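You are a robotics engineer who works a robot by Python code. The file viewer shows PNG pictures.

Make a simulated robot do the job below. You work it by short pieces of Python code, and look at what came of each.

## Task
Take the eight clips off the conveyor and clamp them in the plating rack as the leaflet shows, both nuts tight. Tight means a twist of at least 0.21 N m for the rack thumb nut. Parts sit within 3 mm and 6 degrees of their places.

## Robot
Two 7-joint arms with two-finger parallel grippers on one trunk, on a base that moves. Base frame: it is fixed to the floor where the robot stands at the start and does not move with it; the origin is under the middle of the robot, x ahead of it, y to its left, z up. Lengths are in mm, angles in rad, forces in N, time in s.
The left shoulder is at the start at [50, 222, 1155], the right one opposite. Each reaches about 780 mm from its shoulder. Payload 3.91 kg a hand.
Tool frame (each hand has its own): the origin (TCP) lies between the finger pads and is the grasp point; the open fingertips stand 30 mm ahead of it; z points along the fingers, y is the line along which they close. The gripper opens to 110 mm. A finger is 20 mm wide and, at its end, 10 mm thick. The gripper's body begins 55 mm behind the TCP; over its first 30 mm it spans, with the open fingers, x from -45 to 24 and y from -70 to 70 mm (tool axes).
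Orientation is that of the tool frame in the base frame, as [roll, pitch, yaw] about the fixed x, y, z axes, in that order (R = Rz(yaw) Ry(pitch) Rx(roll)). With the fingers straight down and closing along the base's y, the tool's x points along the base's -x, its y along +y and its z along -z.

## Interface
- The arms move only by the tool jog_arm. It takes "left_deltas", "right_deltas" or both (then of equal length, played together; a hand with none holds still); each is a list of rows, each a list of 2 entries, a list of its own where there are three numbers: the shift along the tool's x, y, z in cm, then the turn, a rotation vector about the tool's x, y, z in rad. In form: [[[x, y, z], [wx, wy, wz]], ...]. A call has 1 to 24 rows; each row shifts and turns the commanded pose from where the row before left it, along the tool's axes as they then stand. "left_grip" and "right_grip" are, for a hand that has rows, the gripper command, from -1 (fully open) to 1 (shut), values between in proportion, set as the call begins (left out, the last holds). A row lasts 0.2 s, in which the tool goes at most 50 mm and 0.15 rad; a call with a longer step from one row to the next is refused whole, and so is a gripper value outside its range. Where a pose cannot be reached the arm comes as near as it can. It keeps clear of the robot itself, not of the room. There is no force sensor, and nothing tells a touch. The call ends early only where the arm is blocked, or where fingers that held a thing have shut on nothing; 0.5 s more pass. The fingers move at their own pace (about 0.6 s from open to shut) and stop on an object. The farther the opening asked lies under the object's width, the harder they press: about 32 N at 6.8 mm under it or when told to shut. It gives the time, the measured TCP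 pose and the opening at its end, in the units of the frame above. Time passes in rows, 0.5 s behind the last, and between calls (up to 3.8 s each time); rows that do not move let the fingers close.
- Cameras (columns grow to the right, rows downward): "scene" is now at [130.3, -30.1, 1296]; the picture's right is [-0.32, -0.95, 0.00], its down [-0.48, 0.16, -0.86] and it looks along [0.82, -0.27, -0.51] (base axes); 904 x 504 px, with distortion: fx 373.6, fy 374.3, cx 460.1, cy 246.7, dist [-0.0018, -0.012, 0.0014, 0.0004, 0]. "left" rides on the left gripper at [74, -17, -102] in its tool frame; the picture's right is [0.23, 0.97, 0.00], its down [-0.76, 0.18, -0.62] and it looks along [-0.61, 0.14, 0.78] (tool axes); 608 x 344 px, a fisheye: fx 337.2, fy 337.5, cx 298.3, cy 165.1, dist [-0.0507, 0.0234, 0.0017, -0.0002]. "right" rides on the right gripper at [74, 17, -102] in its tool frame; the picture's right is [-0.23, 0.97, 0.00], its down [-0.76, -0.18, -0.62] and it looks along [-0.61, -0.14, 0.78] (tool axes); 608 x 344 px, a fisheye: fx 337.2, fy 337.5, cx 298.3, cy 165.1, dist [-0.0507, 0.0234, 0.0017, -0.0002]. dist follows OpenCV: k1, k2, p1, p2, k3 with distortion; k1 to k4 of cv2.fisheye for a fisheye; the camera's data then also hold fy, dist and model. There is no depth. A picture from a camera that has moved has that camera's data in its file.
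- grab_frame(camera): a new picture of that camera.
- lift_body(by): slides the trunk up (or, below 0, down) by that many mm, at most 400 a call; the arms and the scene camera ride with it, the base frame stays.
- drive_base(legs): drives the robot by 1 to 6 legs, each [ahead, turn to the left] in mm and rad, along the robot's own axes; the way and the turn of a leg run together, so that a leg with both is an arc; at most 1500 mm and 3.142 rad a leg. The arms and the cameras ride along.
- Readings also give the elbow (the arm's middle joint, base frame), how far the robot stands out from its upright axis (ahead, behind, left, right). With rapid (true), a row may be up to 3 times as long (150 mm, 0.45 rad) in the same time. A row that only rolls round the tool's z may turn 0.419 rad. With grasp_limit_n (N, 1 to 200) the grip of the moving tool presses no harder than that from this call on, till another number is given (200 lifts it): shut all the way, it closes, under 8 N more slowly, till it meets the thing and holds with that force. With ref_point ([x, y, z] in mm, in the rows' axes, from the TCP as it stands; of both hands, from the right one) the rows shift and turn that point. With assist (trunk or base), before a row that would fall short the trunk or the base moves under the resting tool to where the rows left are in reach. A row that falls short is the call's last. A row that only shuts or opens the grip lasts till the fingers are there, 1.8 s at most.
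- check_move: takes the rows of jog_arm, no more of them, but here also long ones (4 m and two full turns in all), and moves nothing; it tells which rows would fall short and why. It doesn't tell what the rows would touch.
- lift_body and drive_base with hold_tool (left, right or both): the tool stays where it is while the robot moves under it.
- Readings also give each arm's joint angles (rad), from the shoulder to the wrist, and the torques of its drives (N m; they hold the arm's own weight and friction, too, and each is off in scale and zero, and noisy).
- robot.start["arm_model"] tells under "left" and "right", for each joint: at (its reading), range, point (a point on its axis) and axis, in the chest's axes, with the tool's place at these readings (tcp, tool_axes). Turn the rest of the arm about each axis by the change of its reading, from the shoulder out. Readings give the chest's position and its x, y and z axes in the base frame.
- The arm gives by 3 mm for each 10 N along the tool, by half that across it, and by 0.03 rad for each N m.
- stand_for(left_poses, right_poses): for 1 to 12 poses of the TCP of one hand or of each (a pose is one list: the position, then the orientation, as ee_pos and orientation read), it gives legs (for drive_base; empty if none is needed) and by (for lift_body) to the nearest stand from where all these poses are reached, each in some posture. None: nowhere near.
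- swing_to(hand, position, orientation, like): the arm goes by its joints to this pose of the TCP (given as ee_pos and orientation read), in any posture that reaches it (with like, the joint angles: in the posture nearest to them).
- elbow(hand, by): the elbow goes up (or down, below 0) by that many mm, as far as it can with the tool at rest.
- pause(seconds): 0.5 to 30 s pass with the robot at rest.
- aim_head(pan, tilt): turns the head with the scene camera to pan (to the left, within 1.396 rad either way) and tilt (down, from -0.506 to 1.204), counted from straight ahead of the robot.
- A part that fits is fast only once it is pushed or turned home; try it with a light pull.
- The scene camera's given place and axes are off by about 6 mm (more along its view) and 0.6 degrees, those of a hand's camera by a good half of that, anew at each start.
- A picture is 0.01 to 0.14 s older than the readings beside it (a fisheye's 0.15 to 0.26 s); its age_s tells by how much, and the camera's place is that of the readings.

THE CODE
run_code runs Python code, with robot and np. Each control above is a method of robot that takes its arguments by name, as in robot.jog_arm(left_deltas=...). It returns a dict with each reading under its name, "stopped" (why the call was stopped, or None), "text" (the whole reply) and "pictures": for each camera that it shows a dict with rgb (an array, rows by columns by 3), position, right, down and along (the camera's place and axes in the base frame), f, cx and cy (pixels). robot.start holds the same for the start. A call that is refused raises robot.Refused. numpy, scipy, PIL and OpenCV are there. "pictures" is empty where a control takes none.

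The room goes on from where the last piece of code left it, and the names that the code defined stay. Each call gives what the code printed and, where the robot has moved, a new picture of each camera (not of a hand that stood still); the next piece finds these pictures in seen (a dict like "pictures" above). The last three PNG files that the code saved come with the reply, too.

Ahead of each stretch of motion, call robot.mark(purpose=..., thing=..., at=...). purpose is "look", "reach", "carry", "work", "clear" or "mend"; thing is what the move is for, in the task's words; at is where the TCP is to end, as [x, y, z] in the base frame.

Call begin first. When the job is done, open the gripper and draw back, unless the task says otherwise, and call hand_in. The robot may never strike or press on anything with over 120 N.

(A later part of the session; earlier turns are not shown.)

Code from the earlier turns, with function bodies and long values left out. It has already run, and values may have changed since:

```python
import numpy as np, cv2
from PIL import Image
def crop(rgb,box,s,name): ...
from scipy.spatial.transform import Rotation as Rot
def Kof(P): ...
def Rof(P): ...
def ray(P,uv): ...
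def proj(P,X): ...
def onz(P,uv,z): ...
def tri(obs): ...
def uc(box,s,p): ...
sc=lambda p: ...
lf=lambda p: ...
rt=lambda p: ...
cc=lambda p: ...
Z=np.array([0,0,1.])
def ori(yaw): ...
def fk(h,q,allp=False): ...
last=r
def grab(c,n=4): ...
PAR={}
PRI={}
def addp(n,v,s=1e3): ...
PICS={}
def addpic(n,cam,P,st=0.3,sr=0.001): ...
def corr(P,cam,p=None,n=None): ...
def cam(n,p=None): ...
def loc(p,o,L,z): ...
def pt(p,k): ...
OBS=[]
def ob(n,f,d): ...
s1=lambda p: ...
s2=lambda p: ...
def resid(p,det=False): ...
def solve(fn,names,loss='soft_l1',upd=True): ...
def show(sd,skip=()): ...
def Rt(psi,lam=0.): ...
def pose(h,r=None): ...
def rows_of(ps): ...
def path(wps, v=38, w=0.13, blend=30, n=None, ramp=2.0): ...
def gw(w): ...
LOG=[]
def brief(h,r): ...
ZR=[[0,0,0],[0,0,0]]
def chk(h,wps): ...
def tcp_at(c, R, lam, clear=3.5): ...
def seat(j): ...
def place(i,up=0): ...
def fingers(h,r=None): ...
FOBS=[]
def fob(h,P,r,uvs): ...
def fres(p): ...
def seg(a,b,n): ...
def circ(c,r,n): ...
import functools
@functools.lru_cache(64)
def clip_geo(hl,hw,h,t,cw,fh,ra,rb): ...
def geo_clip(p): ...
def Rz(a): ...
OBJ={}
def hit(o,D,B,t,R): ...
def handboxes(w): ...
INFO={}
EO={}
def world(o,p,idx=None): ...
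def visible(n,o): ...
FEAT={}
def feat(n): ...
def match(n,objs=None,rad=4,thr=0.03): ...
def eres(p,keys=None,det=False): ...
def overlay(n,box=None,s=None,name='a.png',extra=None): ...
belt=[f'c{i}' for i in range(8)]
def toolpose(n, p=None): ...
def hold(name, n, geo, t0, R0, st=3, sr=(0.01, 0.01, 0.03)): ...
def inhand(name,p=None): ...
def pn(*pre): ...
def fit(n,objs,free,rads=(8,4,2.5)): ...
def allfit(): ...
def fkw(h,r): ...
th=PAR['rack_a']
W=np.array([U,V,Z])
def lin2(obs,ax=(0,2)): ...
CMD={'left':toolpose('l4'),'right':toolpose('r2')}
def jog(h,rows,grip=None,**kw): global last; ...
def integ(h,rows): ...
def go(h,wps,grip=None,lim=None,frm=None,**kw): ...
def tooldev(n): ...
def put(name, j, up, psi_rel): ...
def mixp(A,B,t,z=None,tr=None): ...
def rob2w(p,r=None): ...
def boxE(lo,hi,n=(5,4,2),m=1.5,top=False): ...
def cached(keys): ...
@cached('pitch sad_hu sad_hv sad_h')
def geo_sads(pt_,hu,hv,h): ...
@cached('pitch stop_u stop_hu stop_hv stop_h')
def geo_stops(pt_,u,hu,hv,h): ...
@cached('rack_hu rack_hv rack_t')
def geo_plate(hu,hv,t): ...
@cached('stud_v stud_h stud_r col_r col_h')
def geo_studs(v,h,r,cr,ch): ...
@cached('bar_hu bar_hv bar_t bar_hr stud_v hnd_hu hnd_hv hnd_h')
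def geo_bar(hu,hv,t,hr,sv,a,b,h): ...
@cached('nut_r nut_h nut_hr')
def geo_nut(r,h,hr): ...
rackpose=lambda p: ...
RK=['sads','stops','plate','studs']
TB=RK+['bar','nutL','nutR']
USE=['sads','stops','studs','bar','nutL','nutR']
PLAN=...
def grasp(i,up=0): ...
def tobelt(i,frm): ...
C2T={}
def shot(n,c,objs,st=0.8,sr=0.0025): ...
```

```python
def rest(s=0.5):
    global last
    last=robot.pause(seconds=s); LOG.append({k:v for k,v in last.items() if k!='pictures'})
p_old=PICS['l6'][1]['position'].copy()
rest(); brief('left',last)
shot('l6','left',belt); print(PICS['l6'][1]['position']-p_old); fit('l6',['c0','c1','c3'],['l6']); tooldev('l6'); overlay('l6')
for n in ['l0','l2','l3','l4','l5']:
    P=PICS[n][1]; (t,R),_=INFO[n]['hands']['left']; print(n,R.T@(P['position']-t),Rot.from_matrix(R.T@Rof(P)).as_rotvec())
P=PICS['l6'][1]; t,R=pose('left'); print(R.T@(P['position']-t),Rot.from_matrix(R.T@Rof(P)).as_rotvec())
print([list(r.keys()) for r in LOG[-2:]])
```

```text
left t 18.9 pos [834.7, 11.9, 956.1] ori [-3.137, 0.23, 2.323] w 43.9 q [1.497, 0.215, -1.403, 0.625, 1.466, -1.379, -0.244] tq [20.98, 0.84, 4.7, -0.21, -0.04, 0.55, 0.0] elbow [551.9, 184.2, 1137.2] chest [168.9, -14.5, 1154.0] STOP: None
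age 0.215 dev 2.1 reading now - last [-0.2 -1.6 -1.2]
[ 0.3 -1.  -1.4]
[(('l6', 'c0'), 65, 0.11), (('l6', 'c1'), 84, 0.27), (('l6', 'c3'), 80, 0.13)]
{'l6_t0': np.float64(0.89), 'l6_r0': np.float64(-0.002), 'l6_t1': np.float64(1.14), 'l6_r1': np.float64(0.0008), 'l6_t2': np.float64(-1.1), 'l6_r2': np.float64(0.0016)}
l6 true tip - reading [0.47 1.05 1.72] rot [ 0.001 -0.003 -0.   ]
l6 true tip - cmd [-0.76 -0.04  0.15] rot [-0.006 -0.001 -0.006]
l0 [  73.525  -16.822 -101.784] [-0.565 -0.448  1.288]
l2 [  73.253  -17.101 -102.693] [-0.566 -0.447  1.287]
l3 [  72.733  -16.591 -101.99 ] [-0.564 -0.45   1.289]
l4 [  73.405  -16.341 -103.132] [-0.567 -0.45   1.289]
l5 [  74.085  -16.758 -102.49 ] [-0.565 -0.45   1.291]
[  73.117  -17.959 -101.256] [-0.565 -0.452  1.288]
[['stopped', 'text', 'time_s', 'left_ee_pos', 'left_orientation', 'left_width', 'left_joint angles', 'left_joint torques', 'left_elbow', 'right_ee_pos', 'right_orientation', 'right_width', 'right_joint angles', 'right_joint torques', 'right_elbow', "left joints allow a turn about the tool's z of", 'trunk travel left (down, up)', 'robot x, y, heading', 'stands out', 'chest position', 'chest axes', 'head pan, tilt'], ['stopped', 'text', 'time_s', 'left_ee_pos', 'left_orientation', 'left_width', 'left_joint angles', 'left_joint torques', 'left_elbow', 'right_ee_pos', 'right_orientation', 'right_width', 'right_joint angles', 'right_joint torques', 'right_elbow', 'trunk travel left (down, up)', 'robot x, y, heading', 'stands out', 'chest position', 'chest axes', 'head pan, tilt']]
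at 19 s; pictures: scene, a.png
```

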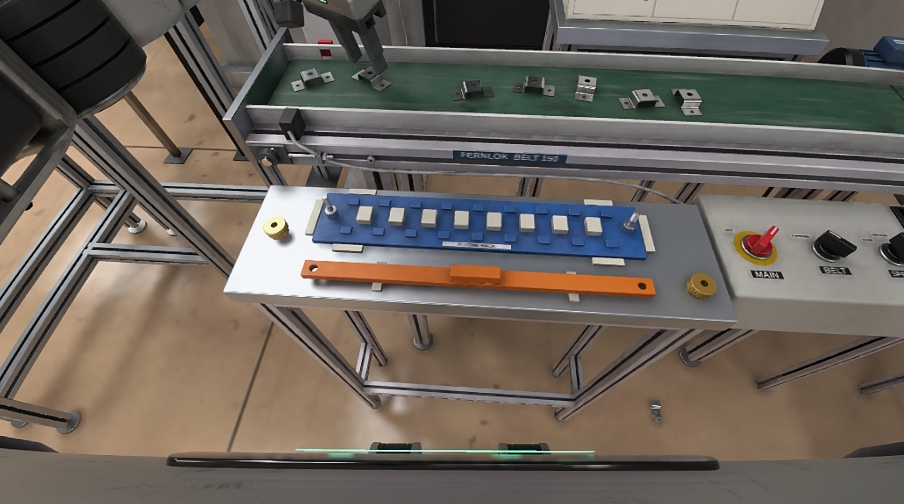

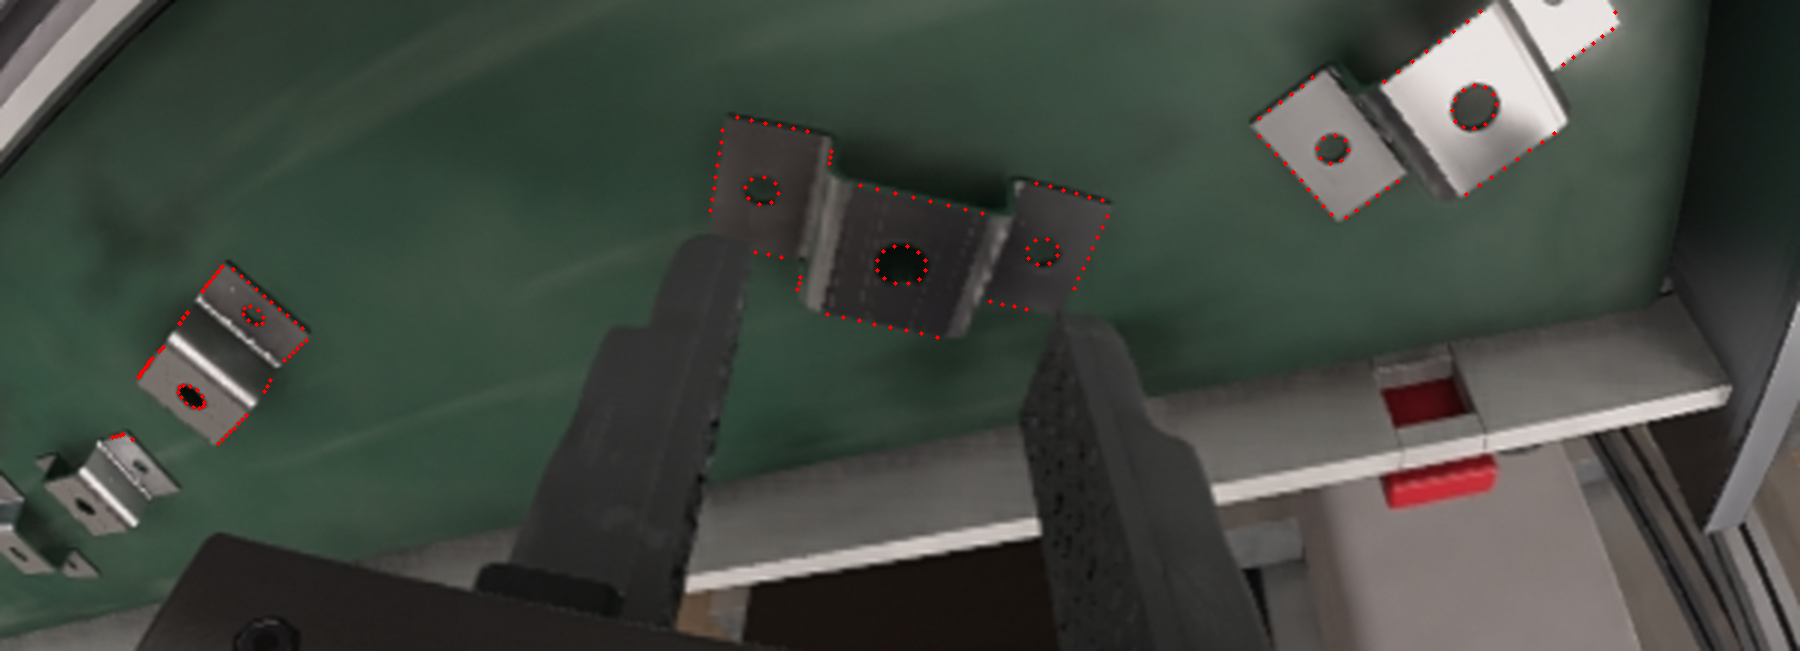

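```python
Rl=Rot.from_rotvec([-0.5653,-0.4495,1.2887]).as_matrix(); tl=np.array([73.7,-17,-102.1])
My=np.diag([1,-1,1.]); Rr=My@Rl@np.diag([-1,1,1.]); tr_=My@tl
print(Rl.T,Rr.T)
C2T={'left':(-Rl.T@tl,Rl.T),'right':(-Rr.T@tr_,Rr.T)}
def toolof(h,P): Rc=Rof(P); return P['position']+Rc@C2T[h][0],Rc@C2T[h][1]
for n,(c,P) in PICS.items():
    if c!='scene' and n in INFO: INFO[n]['hands'][c]=(toolof(c,P),INFO[n]['hands'][c][1])
FOBS=[(h,P,*toolof(h,P),w,sx,sy,uv) for h,P,t,R,w,sx,sy,uv in FOBS]
def setpri(n,st,sr):
    for k in range(3): PRI[f'{n}_t{k}']=(0,st); PRI[f'{n}_r{k}']=(0,sr)
setpri('l3',4,0.01)
for n in ['l2','l4','l5','l6','r2']: setpri(n,0.5,0.0015)
def allfit(quiet=False):
    used=set(k[0] for k in EO)|set(o[0] for o in OBS)
    names=[k for k in PAR if k.split('_')[0] not in PICS or k.split('_')[0] in used]
    sd=solve(lambda p:np.r_[resid(p),fres(p),eres(p)],names)
    if not quiet: print('; '.join(f'{n}={PAR[n]:.4g}±{sd[n]:.1g}' for n in sd if n.split('_')[0] in ('left','right','rack','belt','fing','pitch','sad','stud','bar','nut')))
allfit()
for n in ['l2','l3','l4','l5','l6']: tooldev(n)
print(inhand('h2')[0],fres(PAR)*.5)
```

```text
[[ 0.226  0.974  0.   ]
 [-0.763  0.177 -0.622]
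 [-0.606  0.14   0.783]] [[-0.226  0.974 -0.   ]
 [-0.763 -0.177 -0.622]
 [-0.606 -0.14   0.783]]
left_t0=-1.655±0.2; left_r0=-0.002157±0.002; left_t1=0.06916±0.5; left_r1=0.003031±0.001; left_t2=4.622±0.7; left_r2=-0.003445±0.001; left_f=-0.0008734±0.001; right_t0=2.658±0.5; right_r0=2.308e-05±0.003; right_t1=2.375±0.6; right_r1=-0.002143±0.003; right_t2=-3.255±0.8; right_r2=-0.01022±0.001; right_f=0.001953±0.002; rack_x=566.8±0.5; rack_y=-113.9±0.3; rack_a=-0.2398±0.001; rack_z=848±0.8; pitch=44.2±0.07; sad_h=8.839±0.2; stud_v=200.9±0.3; stud_h=38.65±0.3; rack_hu=41.47±0.3; rack_hv=219.9±0.3; bar_x=480.9±0.5; bar_y=-93.01±0.4; bar_a=-0.2396±0.001; bar_z=856.5±0.8; bar_hu=10.73±0.1; bar_hv=214.9±0.3; nut_z=857.1±0.8; belt_z=900.7±0.8; fing_z=29.79±0.6; fing_x=9.757±0.09; fing_dw=0.777±0.2; sad_hu=12.33±0.1; sad_hv=10.04±0.07; rack_t=6±2; stud_r=3.19±0.2; bar_t=7.453±0.4; bar_hr=4.022±0.1; nut_r=14.45±0.08; nut_h=17±3; nut_hr=3.563±0.1
l2 true tip - reading [ 0.11 -0.09 -0.58] rot [-0.     0.001 -0.002]
l3 true tip - reading [0.87 0.72 0.36] rot [-0.003 -0.002  0.001]
l4 true tip - reading [-0.19 -0.85 -0.57] rot [-0.002  0.001  0.002]
l5 true tip - reading [-0.5  -0.54 -0.56] rot [-0.     0.001  0.   ]
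l5 true tip - cmd [-0.99 -0.39 -0.32] rot [ 0.001  0.001 -0.002]
l6 true tip - reading [0.41 0.87 1.33] rot [ 0.001 -0.002 -0.   ]
l6 true tip - cmd [-0.55 -0.04  0.35] rot [-0.005  0.001 -0.003]
[ 3.597 -0.049 32.846] [ 0.159  0.223 -0.073  0.195 -0.49   0.017  0.493  0.182 -0.263  0.125  0.256  0.883  0.218 -0.063 -0.469 -2.274  0.56  -0.018 -0.253 -0.581 -0.193  0.164]
at 19 s; pictures: none, as the robot has not moved
```

```python
PRI['pitch']=(44,0.04); PRI['stud_v']=(200,0.2)
for n in ['l2','l4','l5','l6','r2']: setpri(n,0.7,0.002)
def shot(n,c,objs,st=0.5,sr=0.0016,wait=True):
    if wait: rest()
    P=grab(c); I=dict(objs=list(objs),hands={h:(pose(h),last[h+'_width']) for h in ('left','right')},cmd=dict(CMD))
    if c in C2T:
        t,R=mixp(toolof(c,P),pose(c),0.5); Rc=R@C2T[c][1].T; P['position']=t-Rc@C2T[c][0]; P['right'],P['down'],P['along']=Rc.T; I['hands'][c]=((t,R),last[c+'_width'])
    addpic(n,c,P,st,sr); FEAT.pop(n,None); INFO[n]=I
    for k in [k for k in EO if k[0]==n]: EO.pop(k)
    return P
def fit(n,objs,free,rads=(8,4,2.5)):
    for rad in rads:
        match(n,objs,rad); keys=[(n,o) for o in objs]; sd=solve(lambda p:eres(p,keys),pn(*free),loss='cauchy' if rad<5 else 'soft')
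    eres(PAR,keys,True); print('  ',' '.join(f'{k}={PAR[k]:.3f}' for k in sd))
allfit()
go('left',[grasp(1)],v=16,frm=toolpose('l6'))
jog('left',[ZR],grip=0,grasp_limit_n=8)
def took(i,n,near):
    h=PLAN[i][0]
    if f'c{i}' in belt: belt.remove(f'c{i}')
    shot(n,h,belt,wait=False)
    if near: fit(n,near,[n])
    tooldev(n); t,R=toolpose(n); tc,Rc=OBJ[f'c{i}'][1](PAR); a=R.T@(tc-t); a0=a.copy(); a[1]=0
    Bm=R.T@Rc; x=Bm[:,0]; y=np.array([0,np.sign(x[1]),0]); Bm=Rot.from_rotvec(np.cross(x,y)).as_matrix()@Bm
    hold(f'h{i}',n,geo_clip,a,Bm,st=(1.5,2,1.0),sr=(0.01,0.006,0.006)); fit(n,[f'h{i}'],[f'h{i}']); print('in hand',a0,inhand(f'h{i}')[0])
took(1,'l7',['c0','c3']); overlay('l7',(160,40,460,200))
A=toolpose('l7'); robot.mark(purpose='carry',thing='clip',at=put('h1',1,0,-np.pi/2)[0].tolist())
go('left',[(A[0]+Z*18,A[1])],frm=A,v=16); rest(0.5); I1=grab('left'); rest(3); I2=grab('left'); brief('left',last)
Image.fromarray(np.concatenate([I['rgb'][60:170,210:410] for I in (PICS['l7'][1],I1,I2)],0)).resize((1000,1650),Image.LANCZOS).save('b.png')
```

```text
left_t0=-1.697±0.2; left_r0=-0.002977±0.002; left_t1=-0.1512±0.5; left_r1=0.003154±0.001; left_t2=4.876±0.8; left_r2=-0.003536±0.001; left_f=-0.0003323±0.001; right_t0=2.675±0.5; right_r0=0.0008662±0.003; right_t1=2.414±0.6; right_r1=-0.002108±0.003; right_t2=-3.155±0.9; right_r2=-0.01061±0.002; right_f=0.002955±0.002; rack_x=566.8±0.6; rack_y=-114±0.4; rack_a=-0.2394±0.001; rack_z=848.3±0.9; pitch=44.02±0.03; sad_h=8.799±0.2; stud_v=200.1±0.1; stud_h=38.48±0.3; rack_hu=41.39±0.3; rack_hv=219.1±0.3; bar_x=481.1±0.6; bar_y=-93.14±0.5; bar_a=-0.2394±0.001; bar_z=856.6±0.9; bar_hu=10.72±0.1; bar_hv=214.1±0.2; nut_z=857.2±0.9; belt_z=900.6±0.8; fing_z=29.88±0.6; fing_x=9.745±0.09; fing_dw=0.7066±0.2; sad_hu=12.29±0.1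; sad_hv=10±0.07; rack_t=6±2; stud_r=3.186±0.2; bar_t=7.344±0.4; bar_hr=4.01±0.1; nut_r=14.41±0.08; nut_h=17±3; nut_hr=3.553±0.1
left t 20.0 pos [835.8, 10.4, 932.9] ori [3.14, 0.223, 2.32] w 43.9 q [1.461, 0.194, -1.405, 0.588, 1.447, -1.344, -0.262] tq [21.0, 0.17, 4.6, -0.52, 0.01, 0.58, -0.04] elbow [554.6, 178.7, 1124.7] chest [168.9, -14.4, 1154.0] STOP: None
   reading-cmd [ 0.2 -0.6 -0.3] [-0.     0.006 -0.006]
   rows 4 reading-target [ 1.  -0.3 -0.6] [ 0.005  0.005 -0.003]
left t 21.6 pos [835.8, 10.2, 932.9] ori [3.14, 0.223, 2.32] w 29.7 q [1.461, 0.194, -1.407, 0.588, 1.447, -1.344, -0.262] tq [21.38, 0.51, 4.36, -0.54, 0.0, 0.5, -0.05] elbow [554.6, 178.7, 1124.7] chest [168.9, -14.5, 1154.0] STOP: None
   reading-cmd [ 0.3 -0.8 -0.3] [-0.     0.006 -0.006]
[(('l7', 'c0'), 78, 0.13), (('l7', 'c3'), 54, 0.09)]
   l7_t0=0.134 l7_r0=-0.000 l7_t1=0.090 l7_r1=0.001 l7_t2=0.209 l7_r2=0.001
l7 true tip - reading [ 0.34  0.13 -0.02] rot [ 0.001 -0.001  0.   ]
l7 true tip - cmd [ 0.57 -1.11  0.01] rot [-0.001  0.003 -0.005]
[(('l7', 'h1'), 55, 0.25)]
   h1_t0=-0.097 h1_r0=0.016 h1_t1=-0.417 h1_r1=-0.000 h1_t2=-0.502 h1_r2=0.003
in hand [ 3.65  -0.193 32.58 ] [ 3.357 -0.097 33.163]
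left t 22.6 pos [834.3, 11.6, 950.9] ori [3.14, 0.223, 2.32] w 29.6 q [1.487, 0.208, -1.395, 0.618, 1.445, -1.377, -0.244] tq [21.59, 1.13, 4.84, -0.35, -0.05, 0.52, 0.0] elbow [553.1, 184.1, 1135.3] chest [168.9, -14.5, 1154.0] STOP: None
   reading-cmd [-1.5  0.2 -0.3] [-0.     0.006 -0.006]
   rows 3 reading-target [-2.2  1.3 -0.3] [ 0.001  0.003 -0.001]
left t 26.1 pos [834.4, 11.9, 950.6] ori [3.14, 0.223, 2.32] w 29.6 q [1.487, 0.208, -1.396, 0.618, 1.445, -1.375, -0.246] tq [21.57, 0.49, 4.72, -0.13, 0.01, 0.5, -0.03] elbow [553.1, 184.1, 1135.3] chest [168.9, -14.4, 1154.0] STOP: None
at 26 s; pictures: scene, left, a.png, b.png
```

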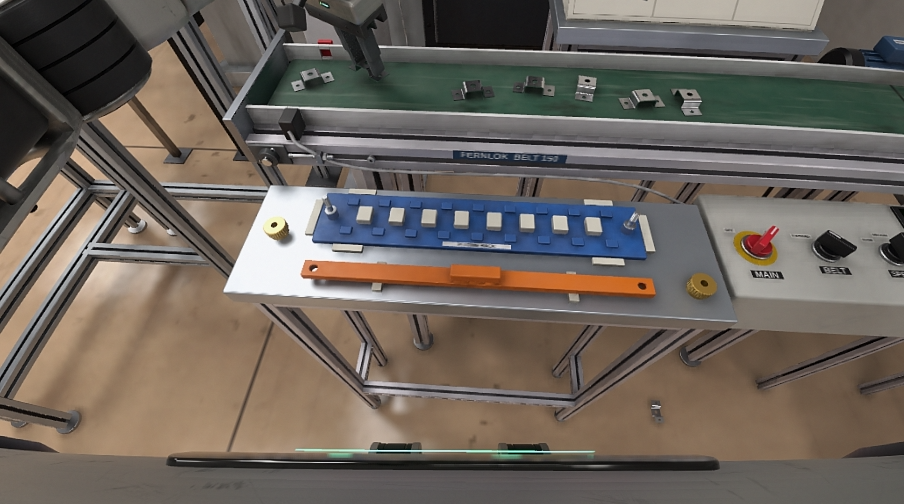

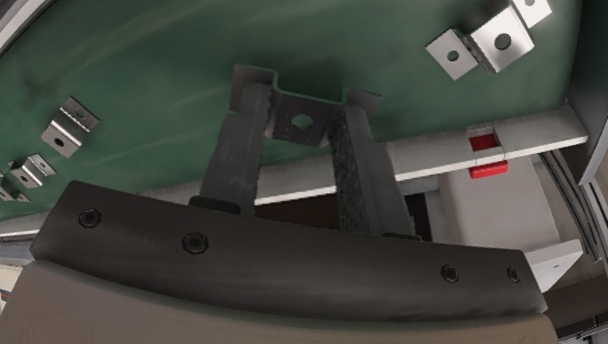

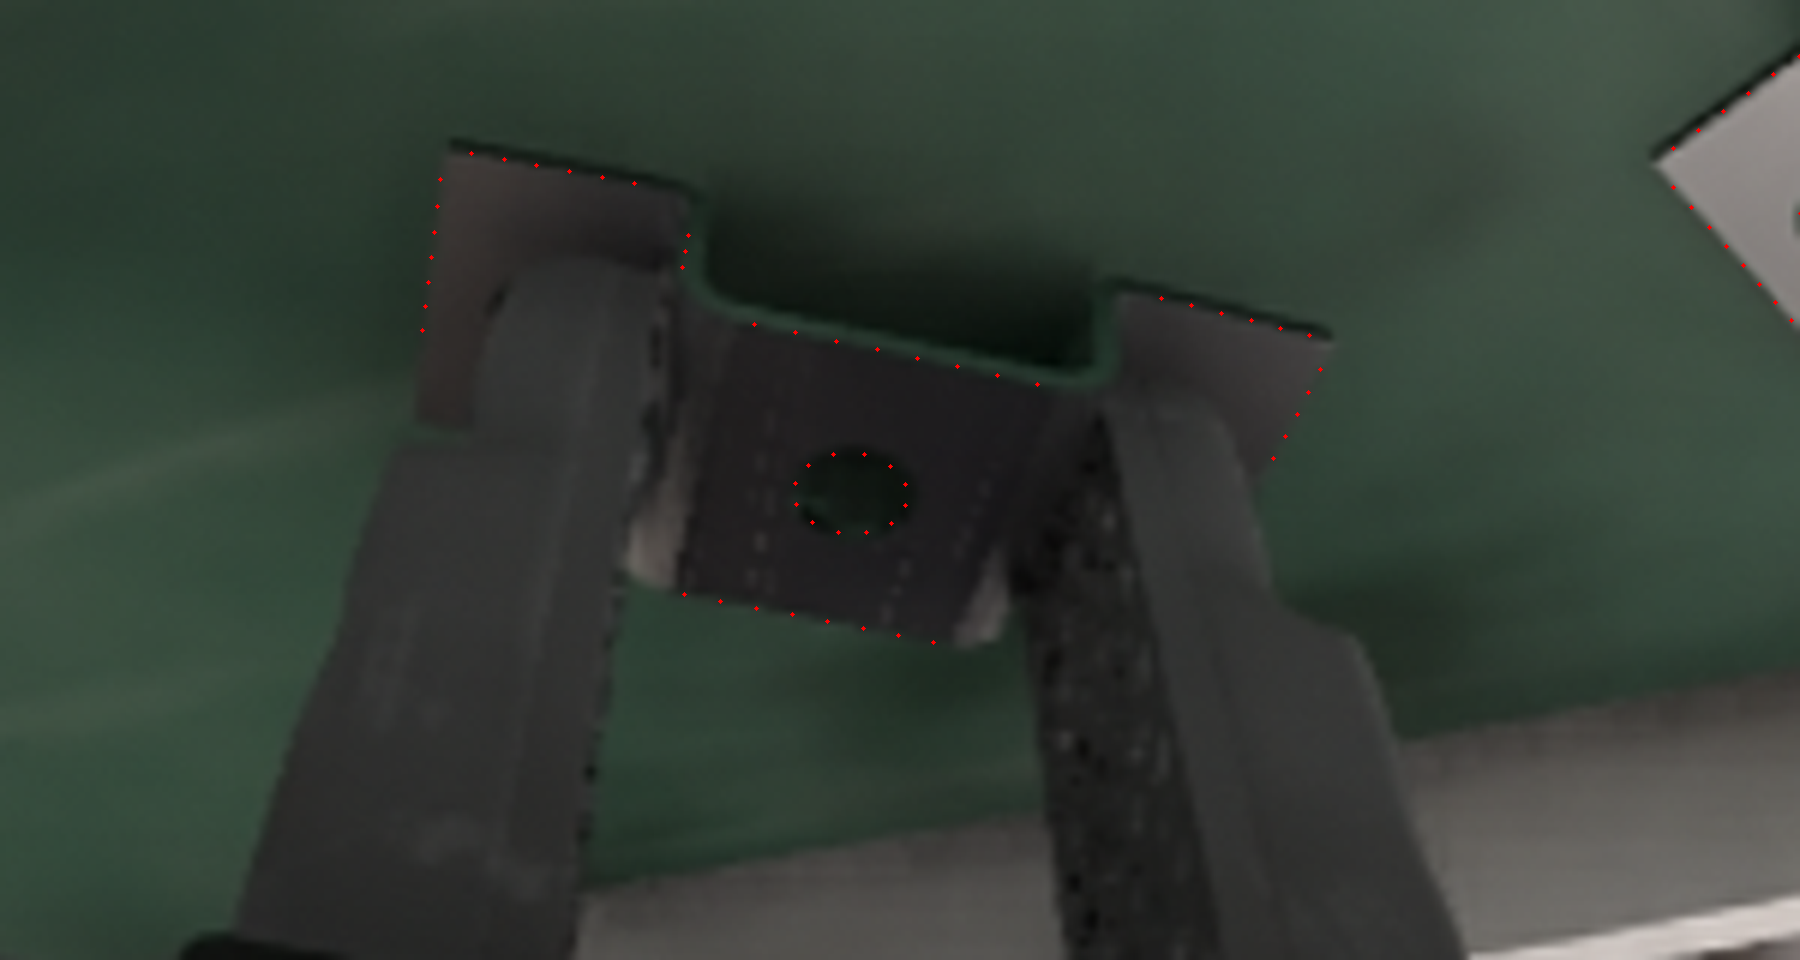

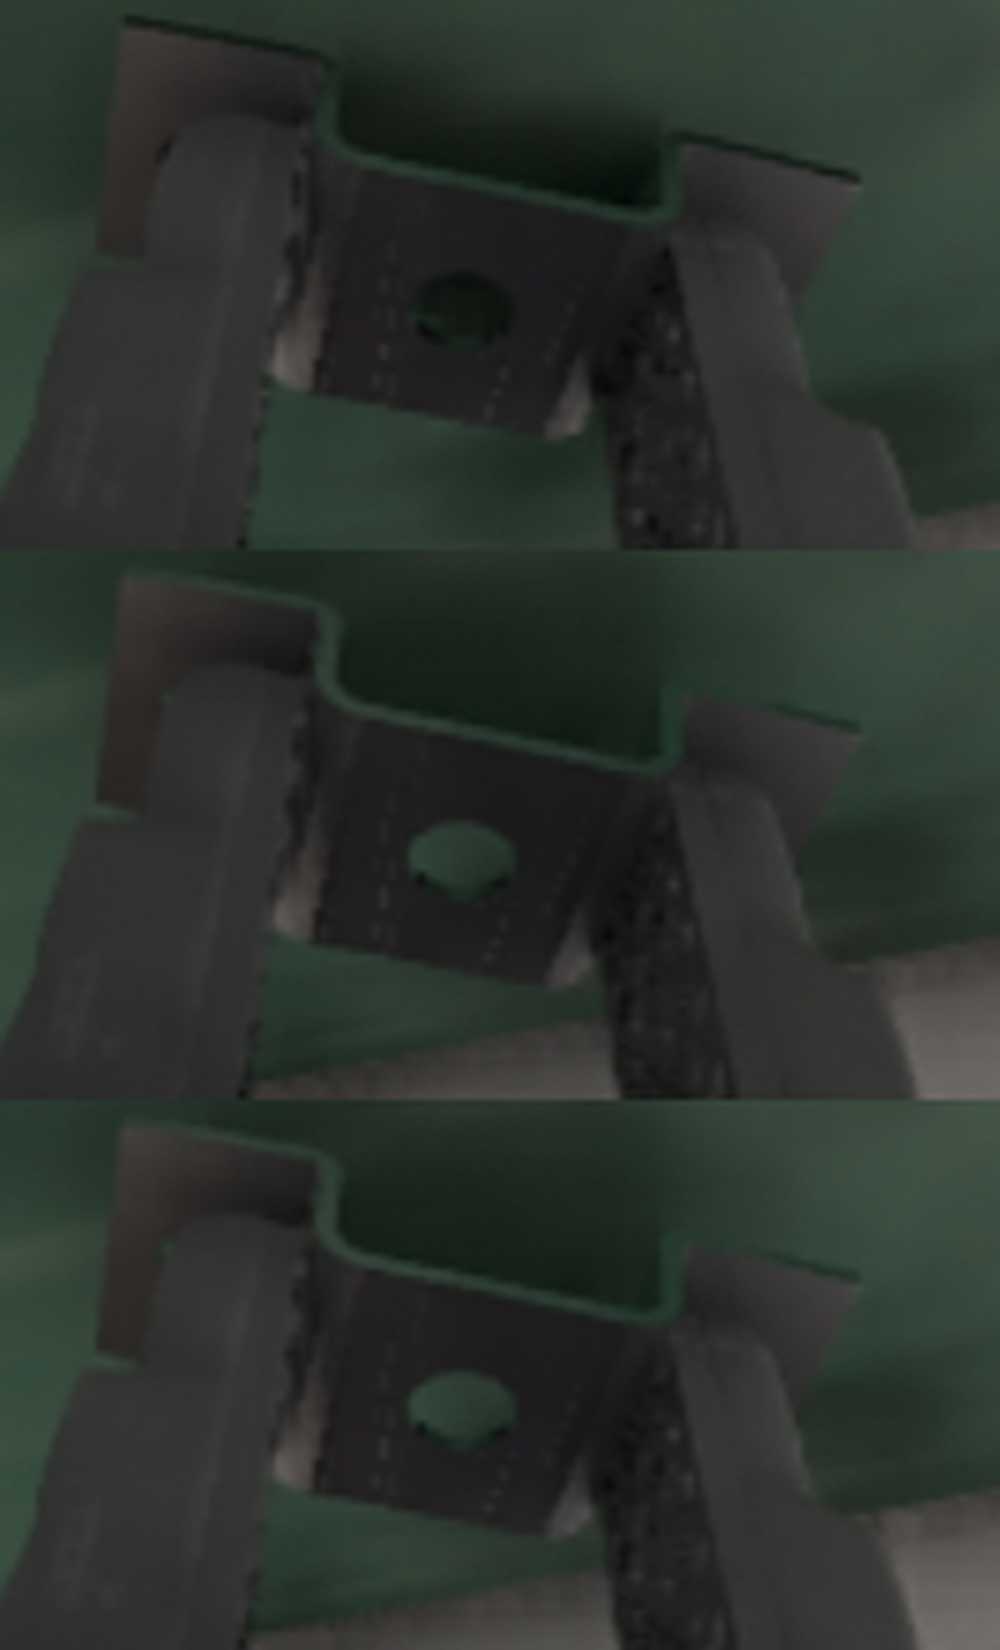

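```python
PAR['clip_t']=0.06; PRI['clip_t']=(0.06,0.001)
for k,s in zip(['h1_r0','h1_r1','h1_t2'],[0.003,0.004,0.3]): PRI[k]=(0,s)
allfit(); print({k:round(PAR[k],2) for k in pn('clip','h1')},inhand('h1')[0])
def grasp(i,up=0):
    h,o,lam,_,_=PLAN[i]; R=Rt(PAR[f'c{i}_a']+o,lam); return tcp_at(loc(PAR,f'c{i}',[0,0,0],PAR['belt_z']),R,lam,1.2)+Z*up,R
def put(name,j,up,psi_rel):
    a,B=inhand(name); best=None
    for k in (0,np.pi):
        R=Rz(PAR['rack_a']+k)@B.T; s=R[:,1]@Rt(PAR['rack_a']+psi_rel)[:,1]
        if best is None or s>best[0]: best=(s,R)
    R=best[1]; return seat(j)+Z*(0.6+up)-R@a,R
def torack(i,frm,up=15):
    h,_,_,j,o=PLAN[i]; A=frm; B=put(f'h{i}',j,up,o); zc=996
    robot.mark(purpose='carry',thing='clip',at=put(f'h{i}',j,0,o)[0].tolist())
    return go(h,[mixp(A,B,0.03,zc),mixp(A,B,0.72,zc,0.75),mixp(A,B,1,B[0][2]+40),B],frm=A,blend=22,v=34,ramp=2.5)
t,R=toolpose('l7'); torack(1,(t+Z*18,R))
shot('l8','left',TB); fit('l8',['sads','studs'],['l8']); tooldev('l8'); overlay('l8')
```

```text
left_t0=-1.685±0.2; left_r0=-0.002305±0.002; left_t1=0.09922±0.4; left_r1=0.003119±0.001; left_t2=4.513±0.5; left_r2=-0.003427±0.001; left_f=-0.0001207±0.001; right_t0=2.657±0.5; right_r0=0.001255±0.003; right_t1=2.614±0.5; right_r1=-0.001974±0.003; right_t2=-3.446±0.7; right_r2=-0.01069±0.002; right_f=0.003077±0.002; rack_x=566.6±0.5; rack_y=-113.9±0.4; rack_a=-0.2394±0.001; rack_z=848.6±0.6; pitch=44.02±0.03; sad_h=8.796±0.2; stud_v=200.1±0.1; stud_h=38.49±0.3; rack_hu=41.35±0.3; rack_hv=219.1±0.2; bar_x=480.9±0.5; bar_y=-93.04±0.4; bar_a=-0.2394±0.001; bar_z=857±0.6; bar_hu=10.72±0.1; bar_hv=214.1±0.2; nut_z=857.6±0.6; belt_z=901.1±0.5; fing_z=29.69±0.5; fing_x=9.753±0.09; fing_dw=0.7555±0.2; sad_hu=12.29±0.1; sad_hv=10±0.07; rack_t=6±2; stud_r=3.187±0.2; bar_t=7.351±0.4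; bar_hr=4.01±0.1; nut_r=14.41±0.08; nut_h=17±3; nut_hr=3.552±0.1
{'clip_h': np.float64(12.48), 'clip_fh': np.float64(24.2), 'clip_hl': np.float64(32.19), 'clip_hw': np.float64(13.2), 'clip_t': np.float64(0.06), 'clip_cw': np.float64(14.84), 'clip_ra': np.float64(3.98), 'clip_rb': np.float64(2.81), 'h1_t0': np.float64(-0.06), 'h1_r0': np.float64(0.0), 'h1_t1': np.float64(-0.38), 'h1_r1': np.float64(-0.0), 'h1_t2': np.float64(-0.05), 'h1_r2': np.float64(0.0)} [ 3.29  -0.064 32.717]
left t 29.1 pos [592.4, -1.9, 896.8] ori [3.138, 0.225, 1.331] w 29.6 q [1.3, 0.66, -1.473, 1.845, 1.443, -1.358, -0.466] tq [15.12, 0.86, 8.07, -0.38, 0.03, 0.53, -0.05] elbow [522.7, 317.1, 1088.7] chest [167.2, -15.8, 1153.2] STOP: None
   reading-cmd [-1.6  0.7  0.9] [ 0.002  0.    -0.003]
   rows 13 reading-target [-1.6  0.6 -0. ] [ 0.003 -0.004  0.003]
[(('l8', 'sads'), 46, 0.32)]
   l8_t0=0.192 l8_r0=0.000 l8_t1=0.234 l8_r1=0.001 l8_t2=1.181 l8_r2=-0.000
l8 true tip - reading [ 0.52 -0.96 -0.59] rot [ 0.    -0.001  0.001]
l8 true tip - cmd [-0.82  0.27  0.03] rot [ 0.002  0.    -0.001]
at 30 s; pictures: scene, left, a.png
```

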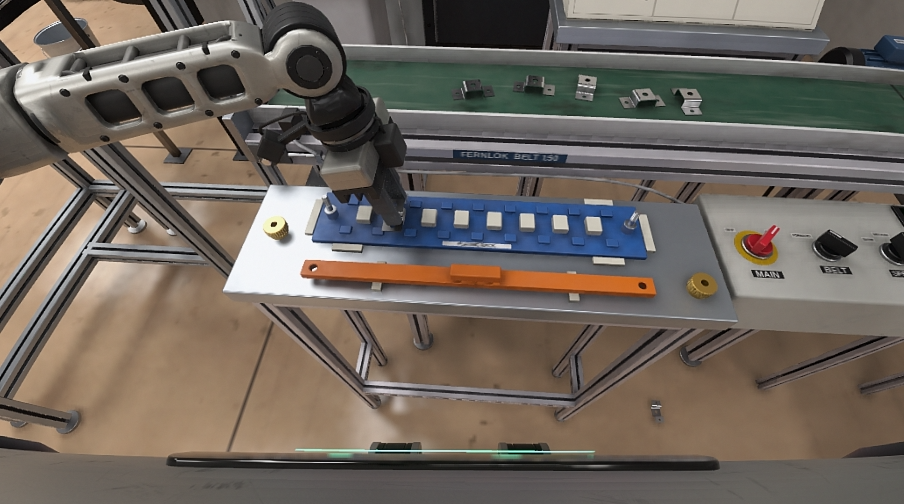

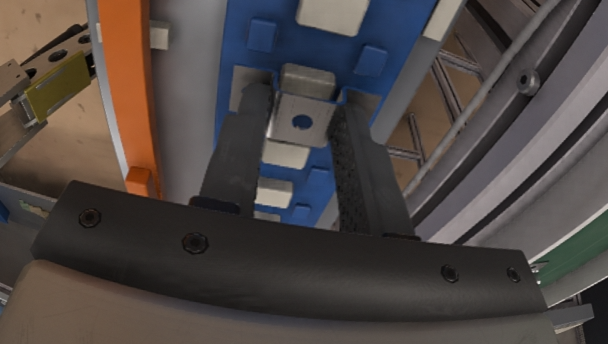

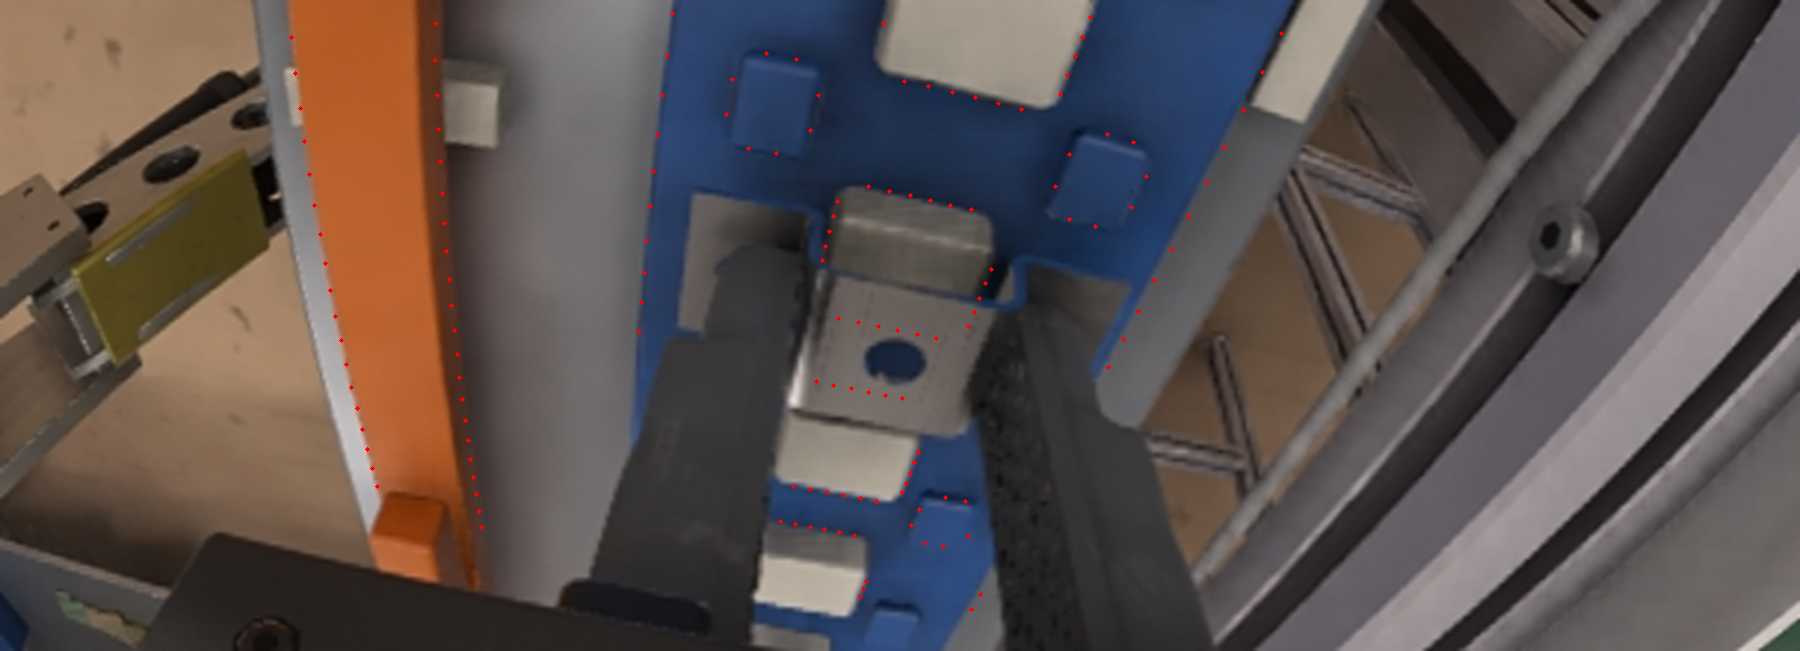

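```python
def carried(name,n):
    def f(p):
        t,R=toolpose(n,p); a,B=inhand(name,p); return t+R@a,R@B
    o=name+'@'+n; OBJ[o]=(OBJ[name][0],f)
    if o not in INFO[n]['objs']: INFO[n]['objs'].append(o)
    return o
OBS[:]=[o for o in OBS if o[1][0] not in ('rc','stud')]
PAR['rack_hu']=40; PAR['rack_t']=5
@cached('rack_hu rack_hv')
def geo_plate(hu,hv):
    B=[([-hu,-hv,-5],[hu,hv,0])]; E=boxE(*B[0],n=(10,70),top=True); return E,np.zeros(len(E)),np.array(B,float)
OBJ['plate']=(geo_plate,rackpose)
o=carried('h1','l8')
for rad in (4,2):
    match('l8',['sads','plate','bar',o],rad)
    for n in ['l5','s2','r2','l0']: match(n,['plate'],rad if n=='l5' else 2)
    allfit(rad>2)
eres(PAR,[k for k in EO if k[0]=='l8'],True); tooldev('l8')
def offs(o,j):
    t,R=OBJ[o][1](PAR); Rr_=Rz(PAR['rack_a']); M=Rr_.T@R
    if M[0,0]<0: M=M@Rz(np.pi)
    print(o,'from seat',j,(Rr_.T@(t-seat(j))).round(2),Rot.from_matrix(M).as_rotvec())
offs(o,1); overlay('l8',(170,0,450,220))
```

```text
left_t0=-1.49±0.2; left_r0=-0.004567±0.001; left_t1=-0.2204±0.3; left_r1=0.002221±0.001; left_t2=4.591±0.4; left_r2=-0.004063±0.001; left_f=0.0002692±0.001; right_t0=2.369±0.5; right_r0=0.001465±0.003; right_t1=2.645±0.5; right_r1=-0.0004793±0.003; right_t2=-3.464±0.7; right_r2=-0.009688±0.002; right_f=0.003844±0.002; rack_x=566.7±0.4; rack_y=-113.3±0.4; rack_a=-0.24±0.001; rack_z=849±0.5; pitch=44.02±0.03; sad_h=8.89±0.2; stud_v=200.2±0.1; stud_h=38.85±0.3; rack_hu=40.24±0.1; rack_hv=219.4±0.3; bar_x=481.5±0.4; bar_y=-92.52±0.4; bar_a=-0.24±0.001; bar_z=856.8±0.5; bar_hu=10.63±0.1; bar_hv=214±0.2; nut_z=857.8±0.5; belt_z=901.4±0.5; fing_z=29.65±0.5; fing_x=9.75±0.09; fing_dw=0.6965±0.2; sad_hu=12.36±0.07; sad_hv=9.937±0.06; rack_t=6±2; stud_r=3.246±0.2; bar_t=8.251±0.4; bar_hr=4±0.1; nut_r=14.4±0.08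; nut_h=17±3; nut_hr=3.55±0.1
[(('l8', 'sads'), 47, 0.28), (('l8', 'plate'), 25, 1.0), (('l8', 'bar'), 35, 0.17), (('l8', 'h1@l8'), 75, 0.23)]
l8 true tip - reading [ 0.74 -0.76 -0.78] rot [-0.     0.     0.001]
l8 true tip - cmd [-0.6   0.47 -0.16] rot [ 0.001  0.001 -0.001]
h1@l8 from seat 1 [-0.41 -0.14 14.14] [ 0.003 -0.002  0.006]
at 30 s; pictures: a.png
```

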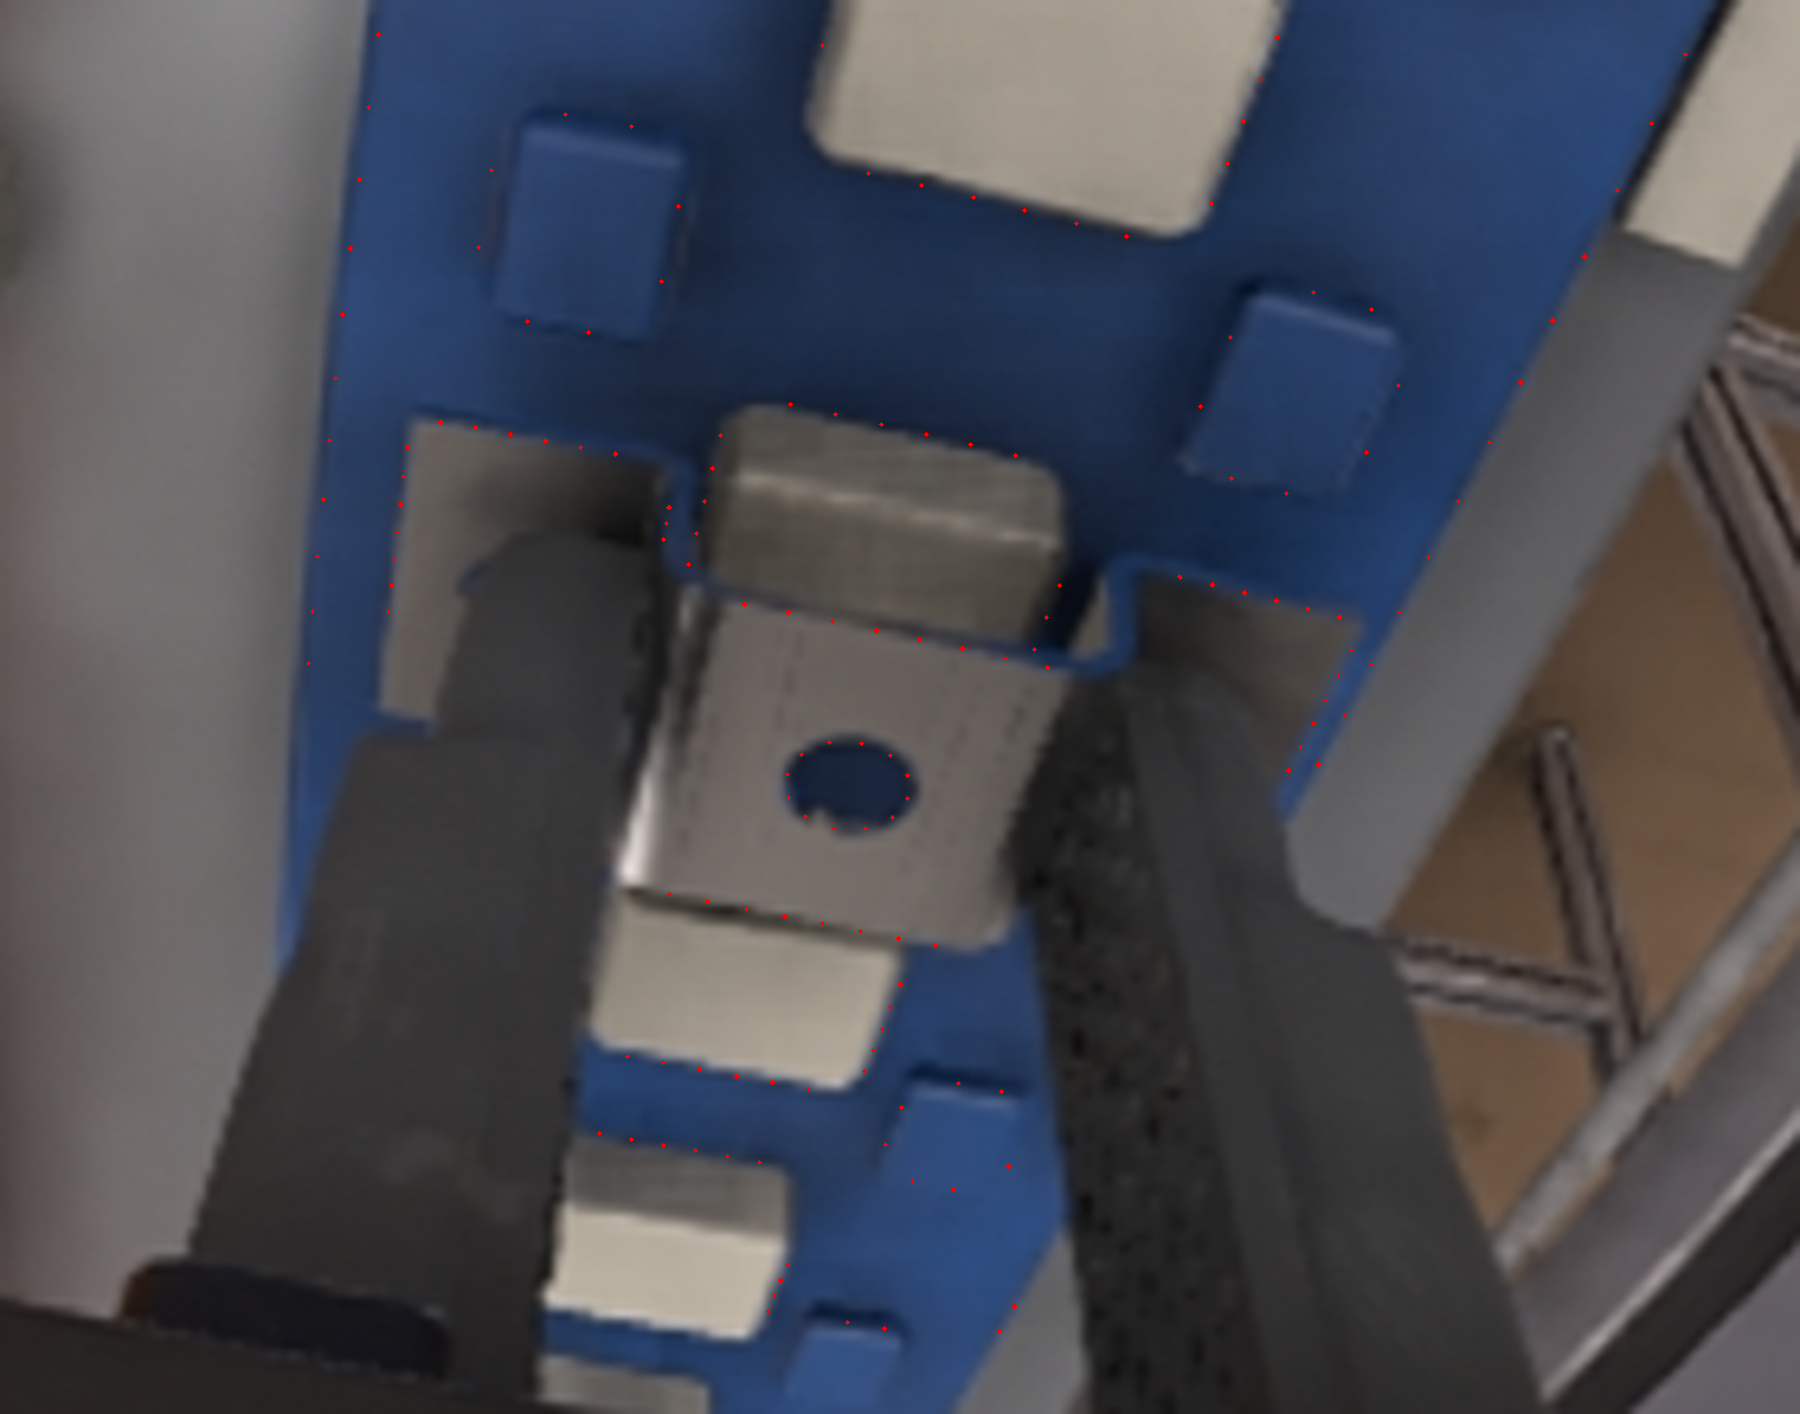

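```python
go('left',[put('h1',1,0,-np.pi/2)],frm=toolpose('l8'),v=7)
shot('l9','left',TB); o=carried('h1','l9'); fit('l9',['sads','plate','bar'],['l9'],(4,2)); tooldev('l9'); offs(o,1); overlay('l9',(170,0,450,220))
```

```text
left t 30.7 pos [593.6, -3.1, 883.5] ori [3.14, 0.225, 1.323] w 29.6 q [1.276, 0.654, -1.485, 1.826, 1.424, -1.337, -0.487] tq [15.15, 0.78, 7.79, -0.28, -0.12, 0.46, -0.04] elbow [521.1, 313.8, 1084.2] chest [167.2, -15.9, 1153.2] STOP: None
   reading-cmd [-0.7 -0.3  1.2] [ 0.004 -0.    -0.006]
   rows 4 reading-target [-0.1 -0.8  1.3] [ 0.003 -0.001 -0.005]
[(('l9', 'sads'), 44, 0.29), (('l9', 'plate'), 23, 1.14), (('l9', 'bar'), 38, 0.34)]
   l9_t0=0.606 l9_r0=0.001 l9_t1=-0.617 l9_r1=-0.000 l9_t2=0.189 l9_r2=-0.000
l9 true tip - reading [ 0.43  0.47 -0.74] rot [0.001 0.001 0.   ]
l9 true tip - cmd [-0.14 -0.12  0.31] rot [ 0.004 -0.    -0.003]
h1@l9 from seat 1 [ 0.48 -0.59  1.08] [ 0.003 -0.001 -0.002]
at 31 s; pictures: scene, left, a.png
```

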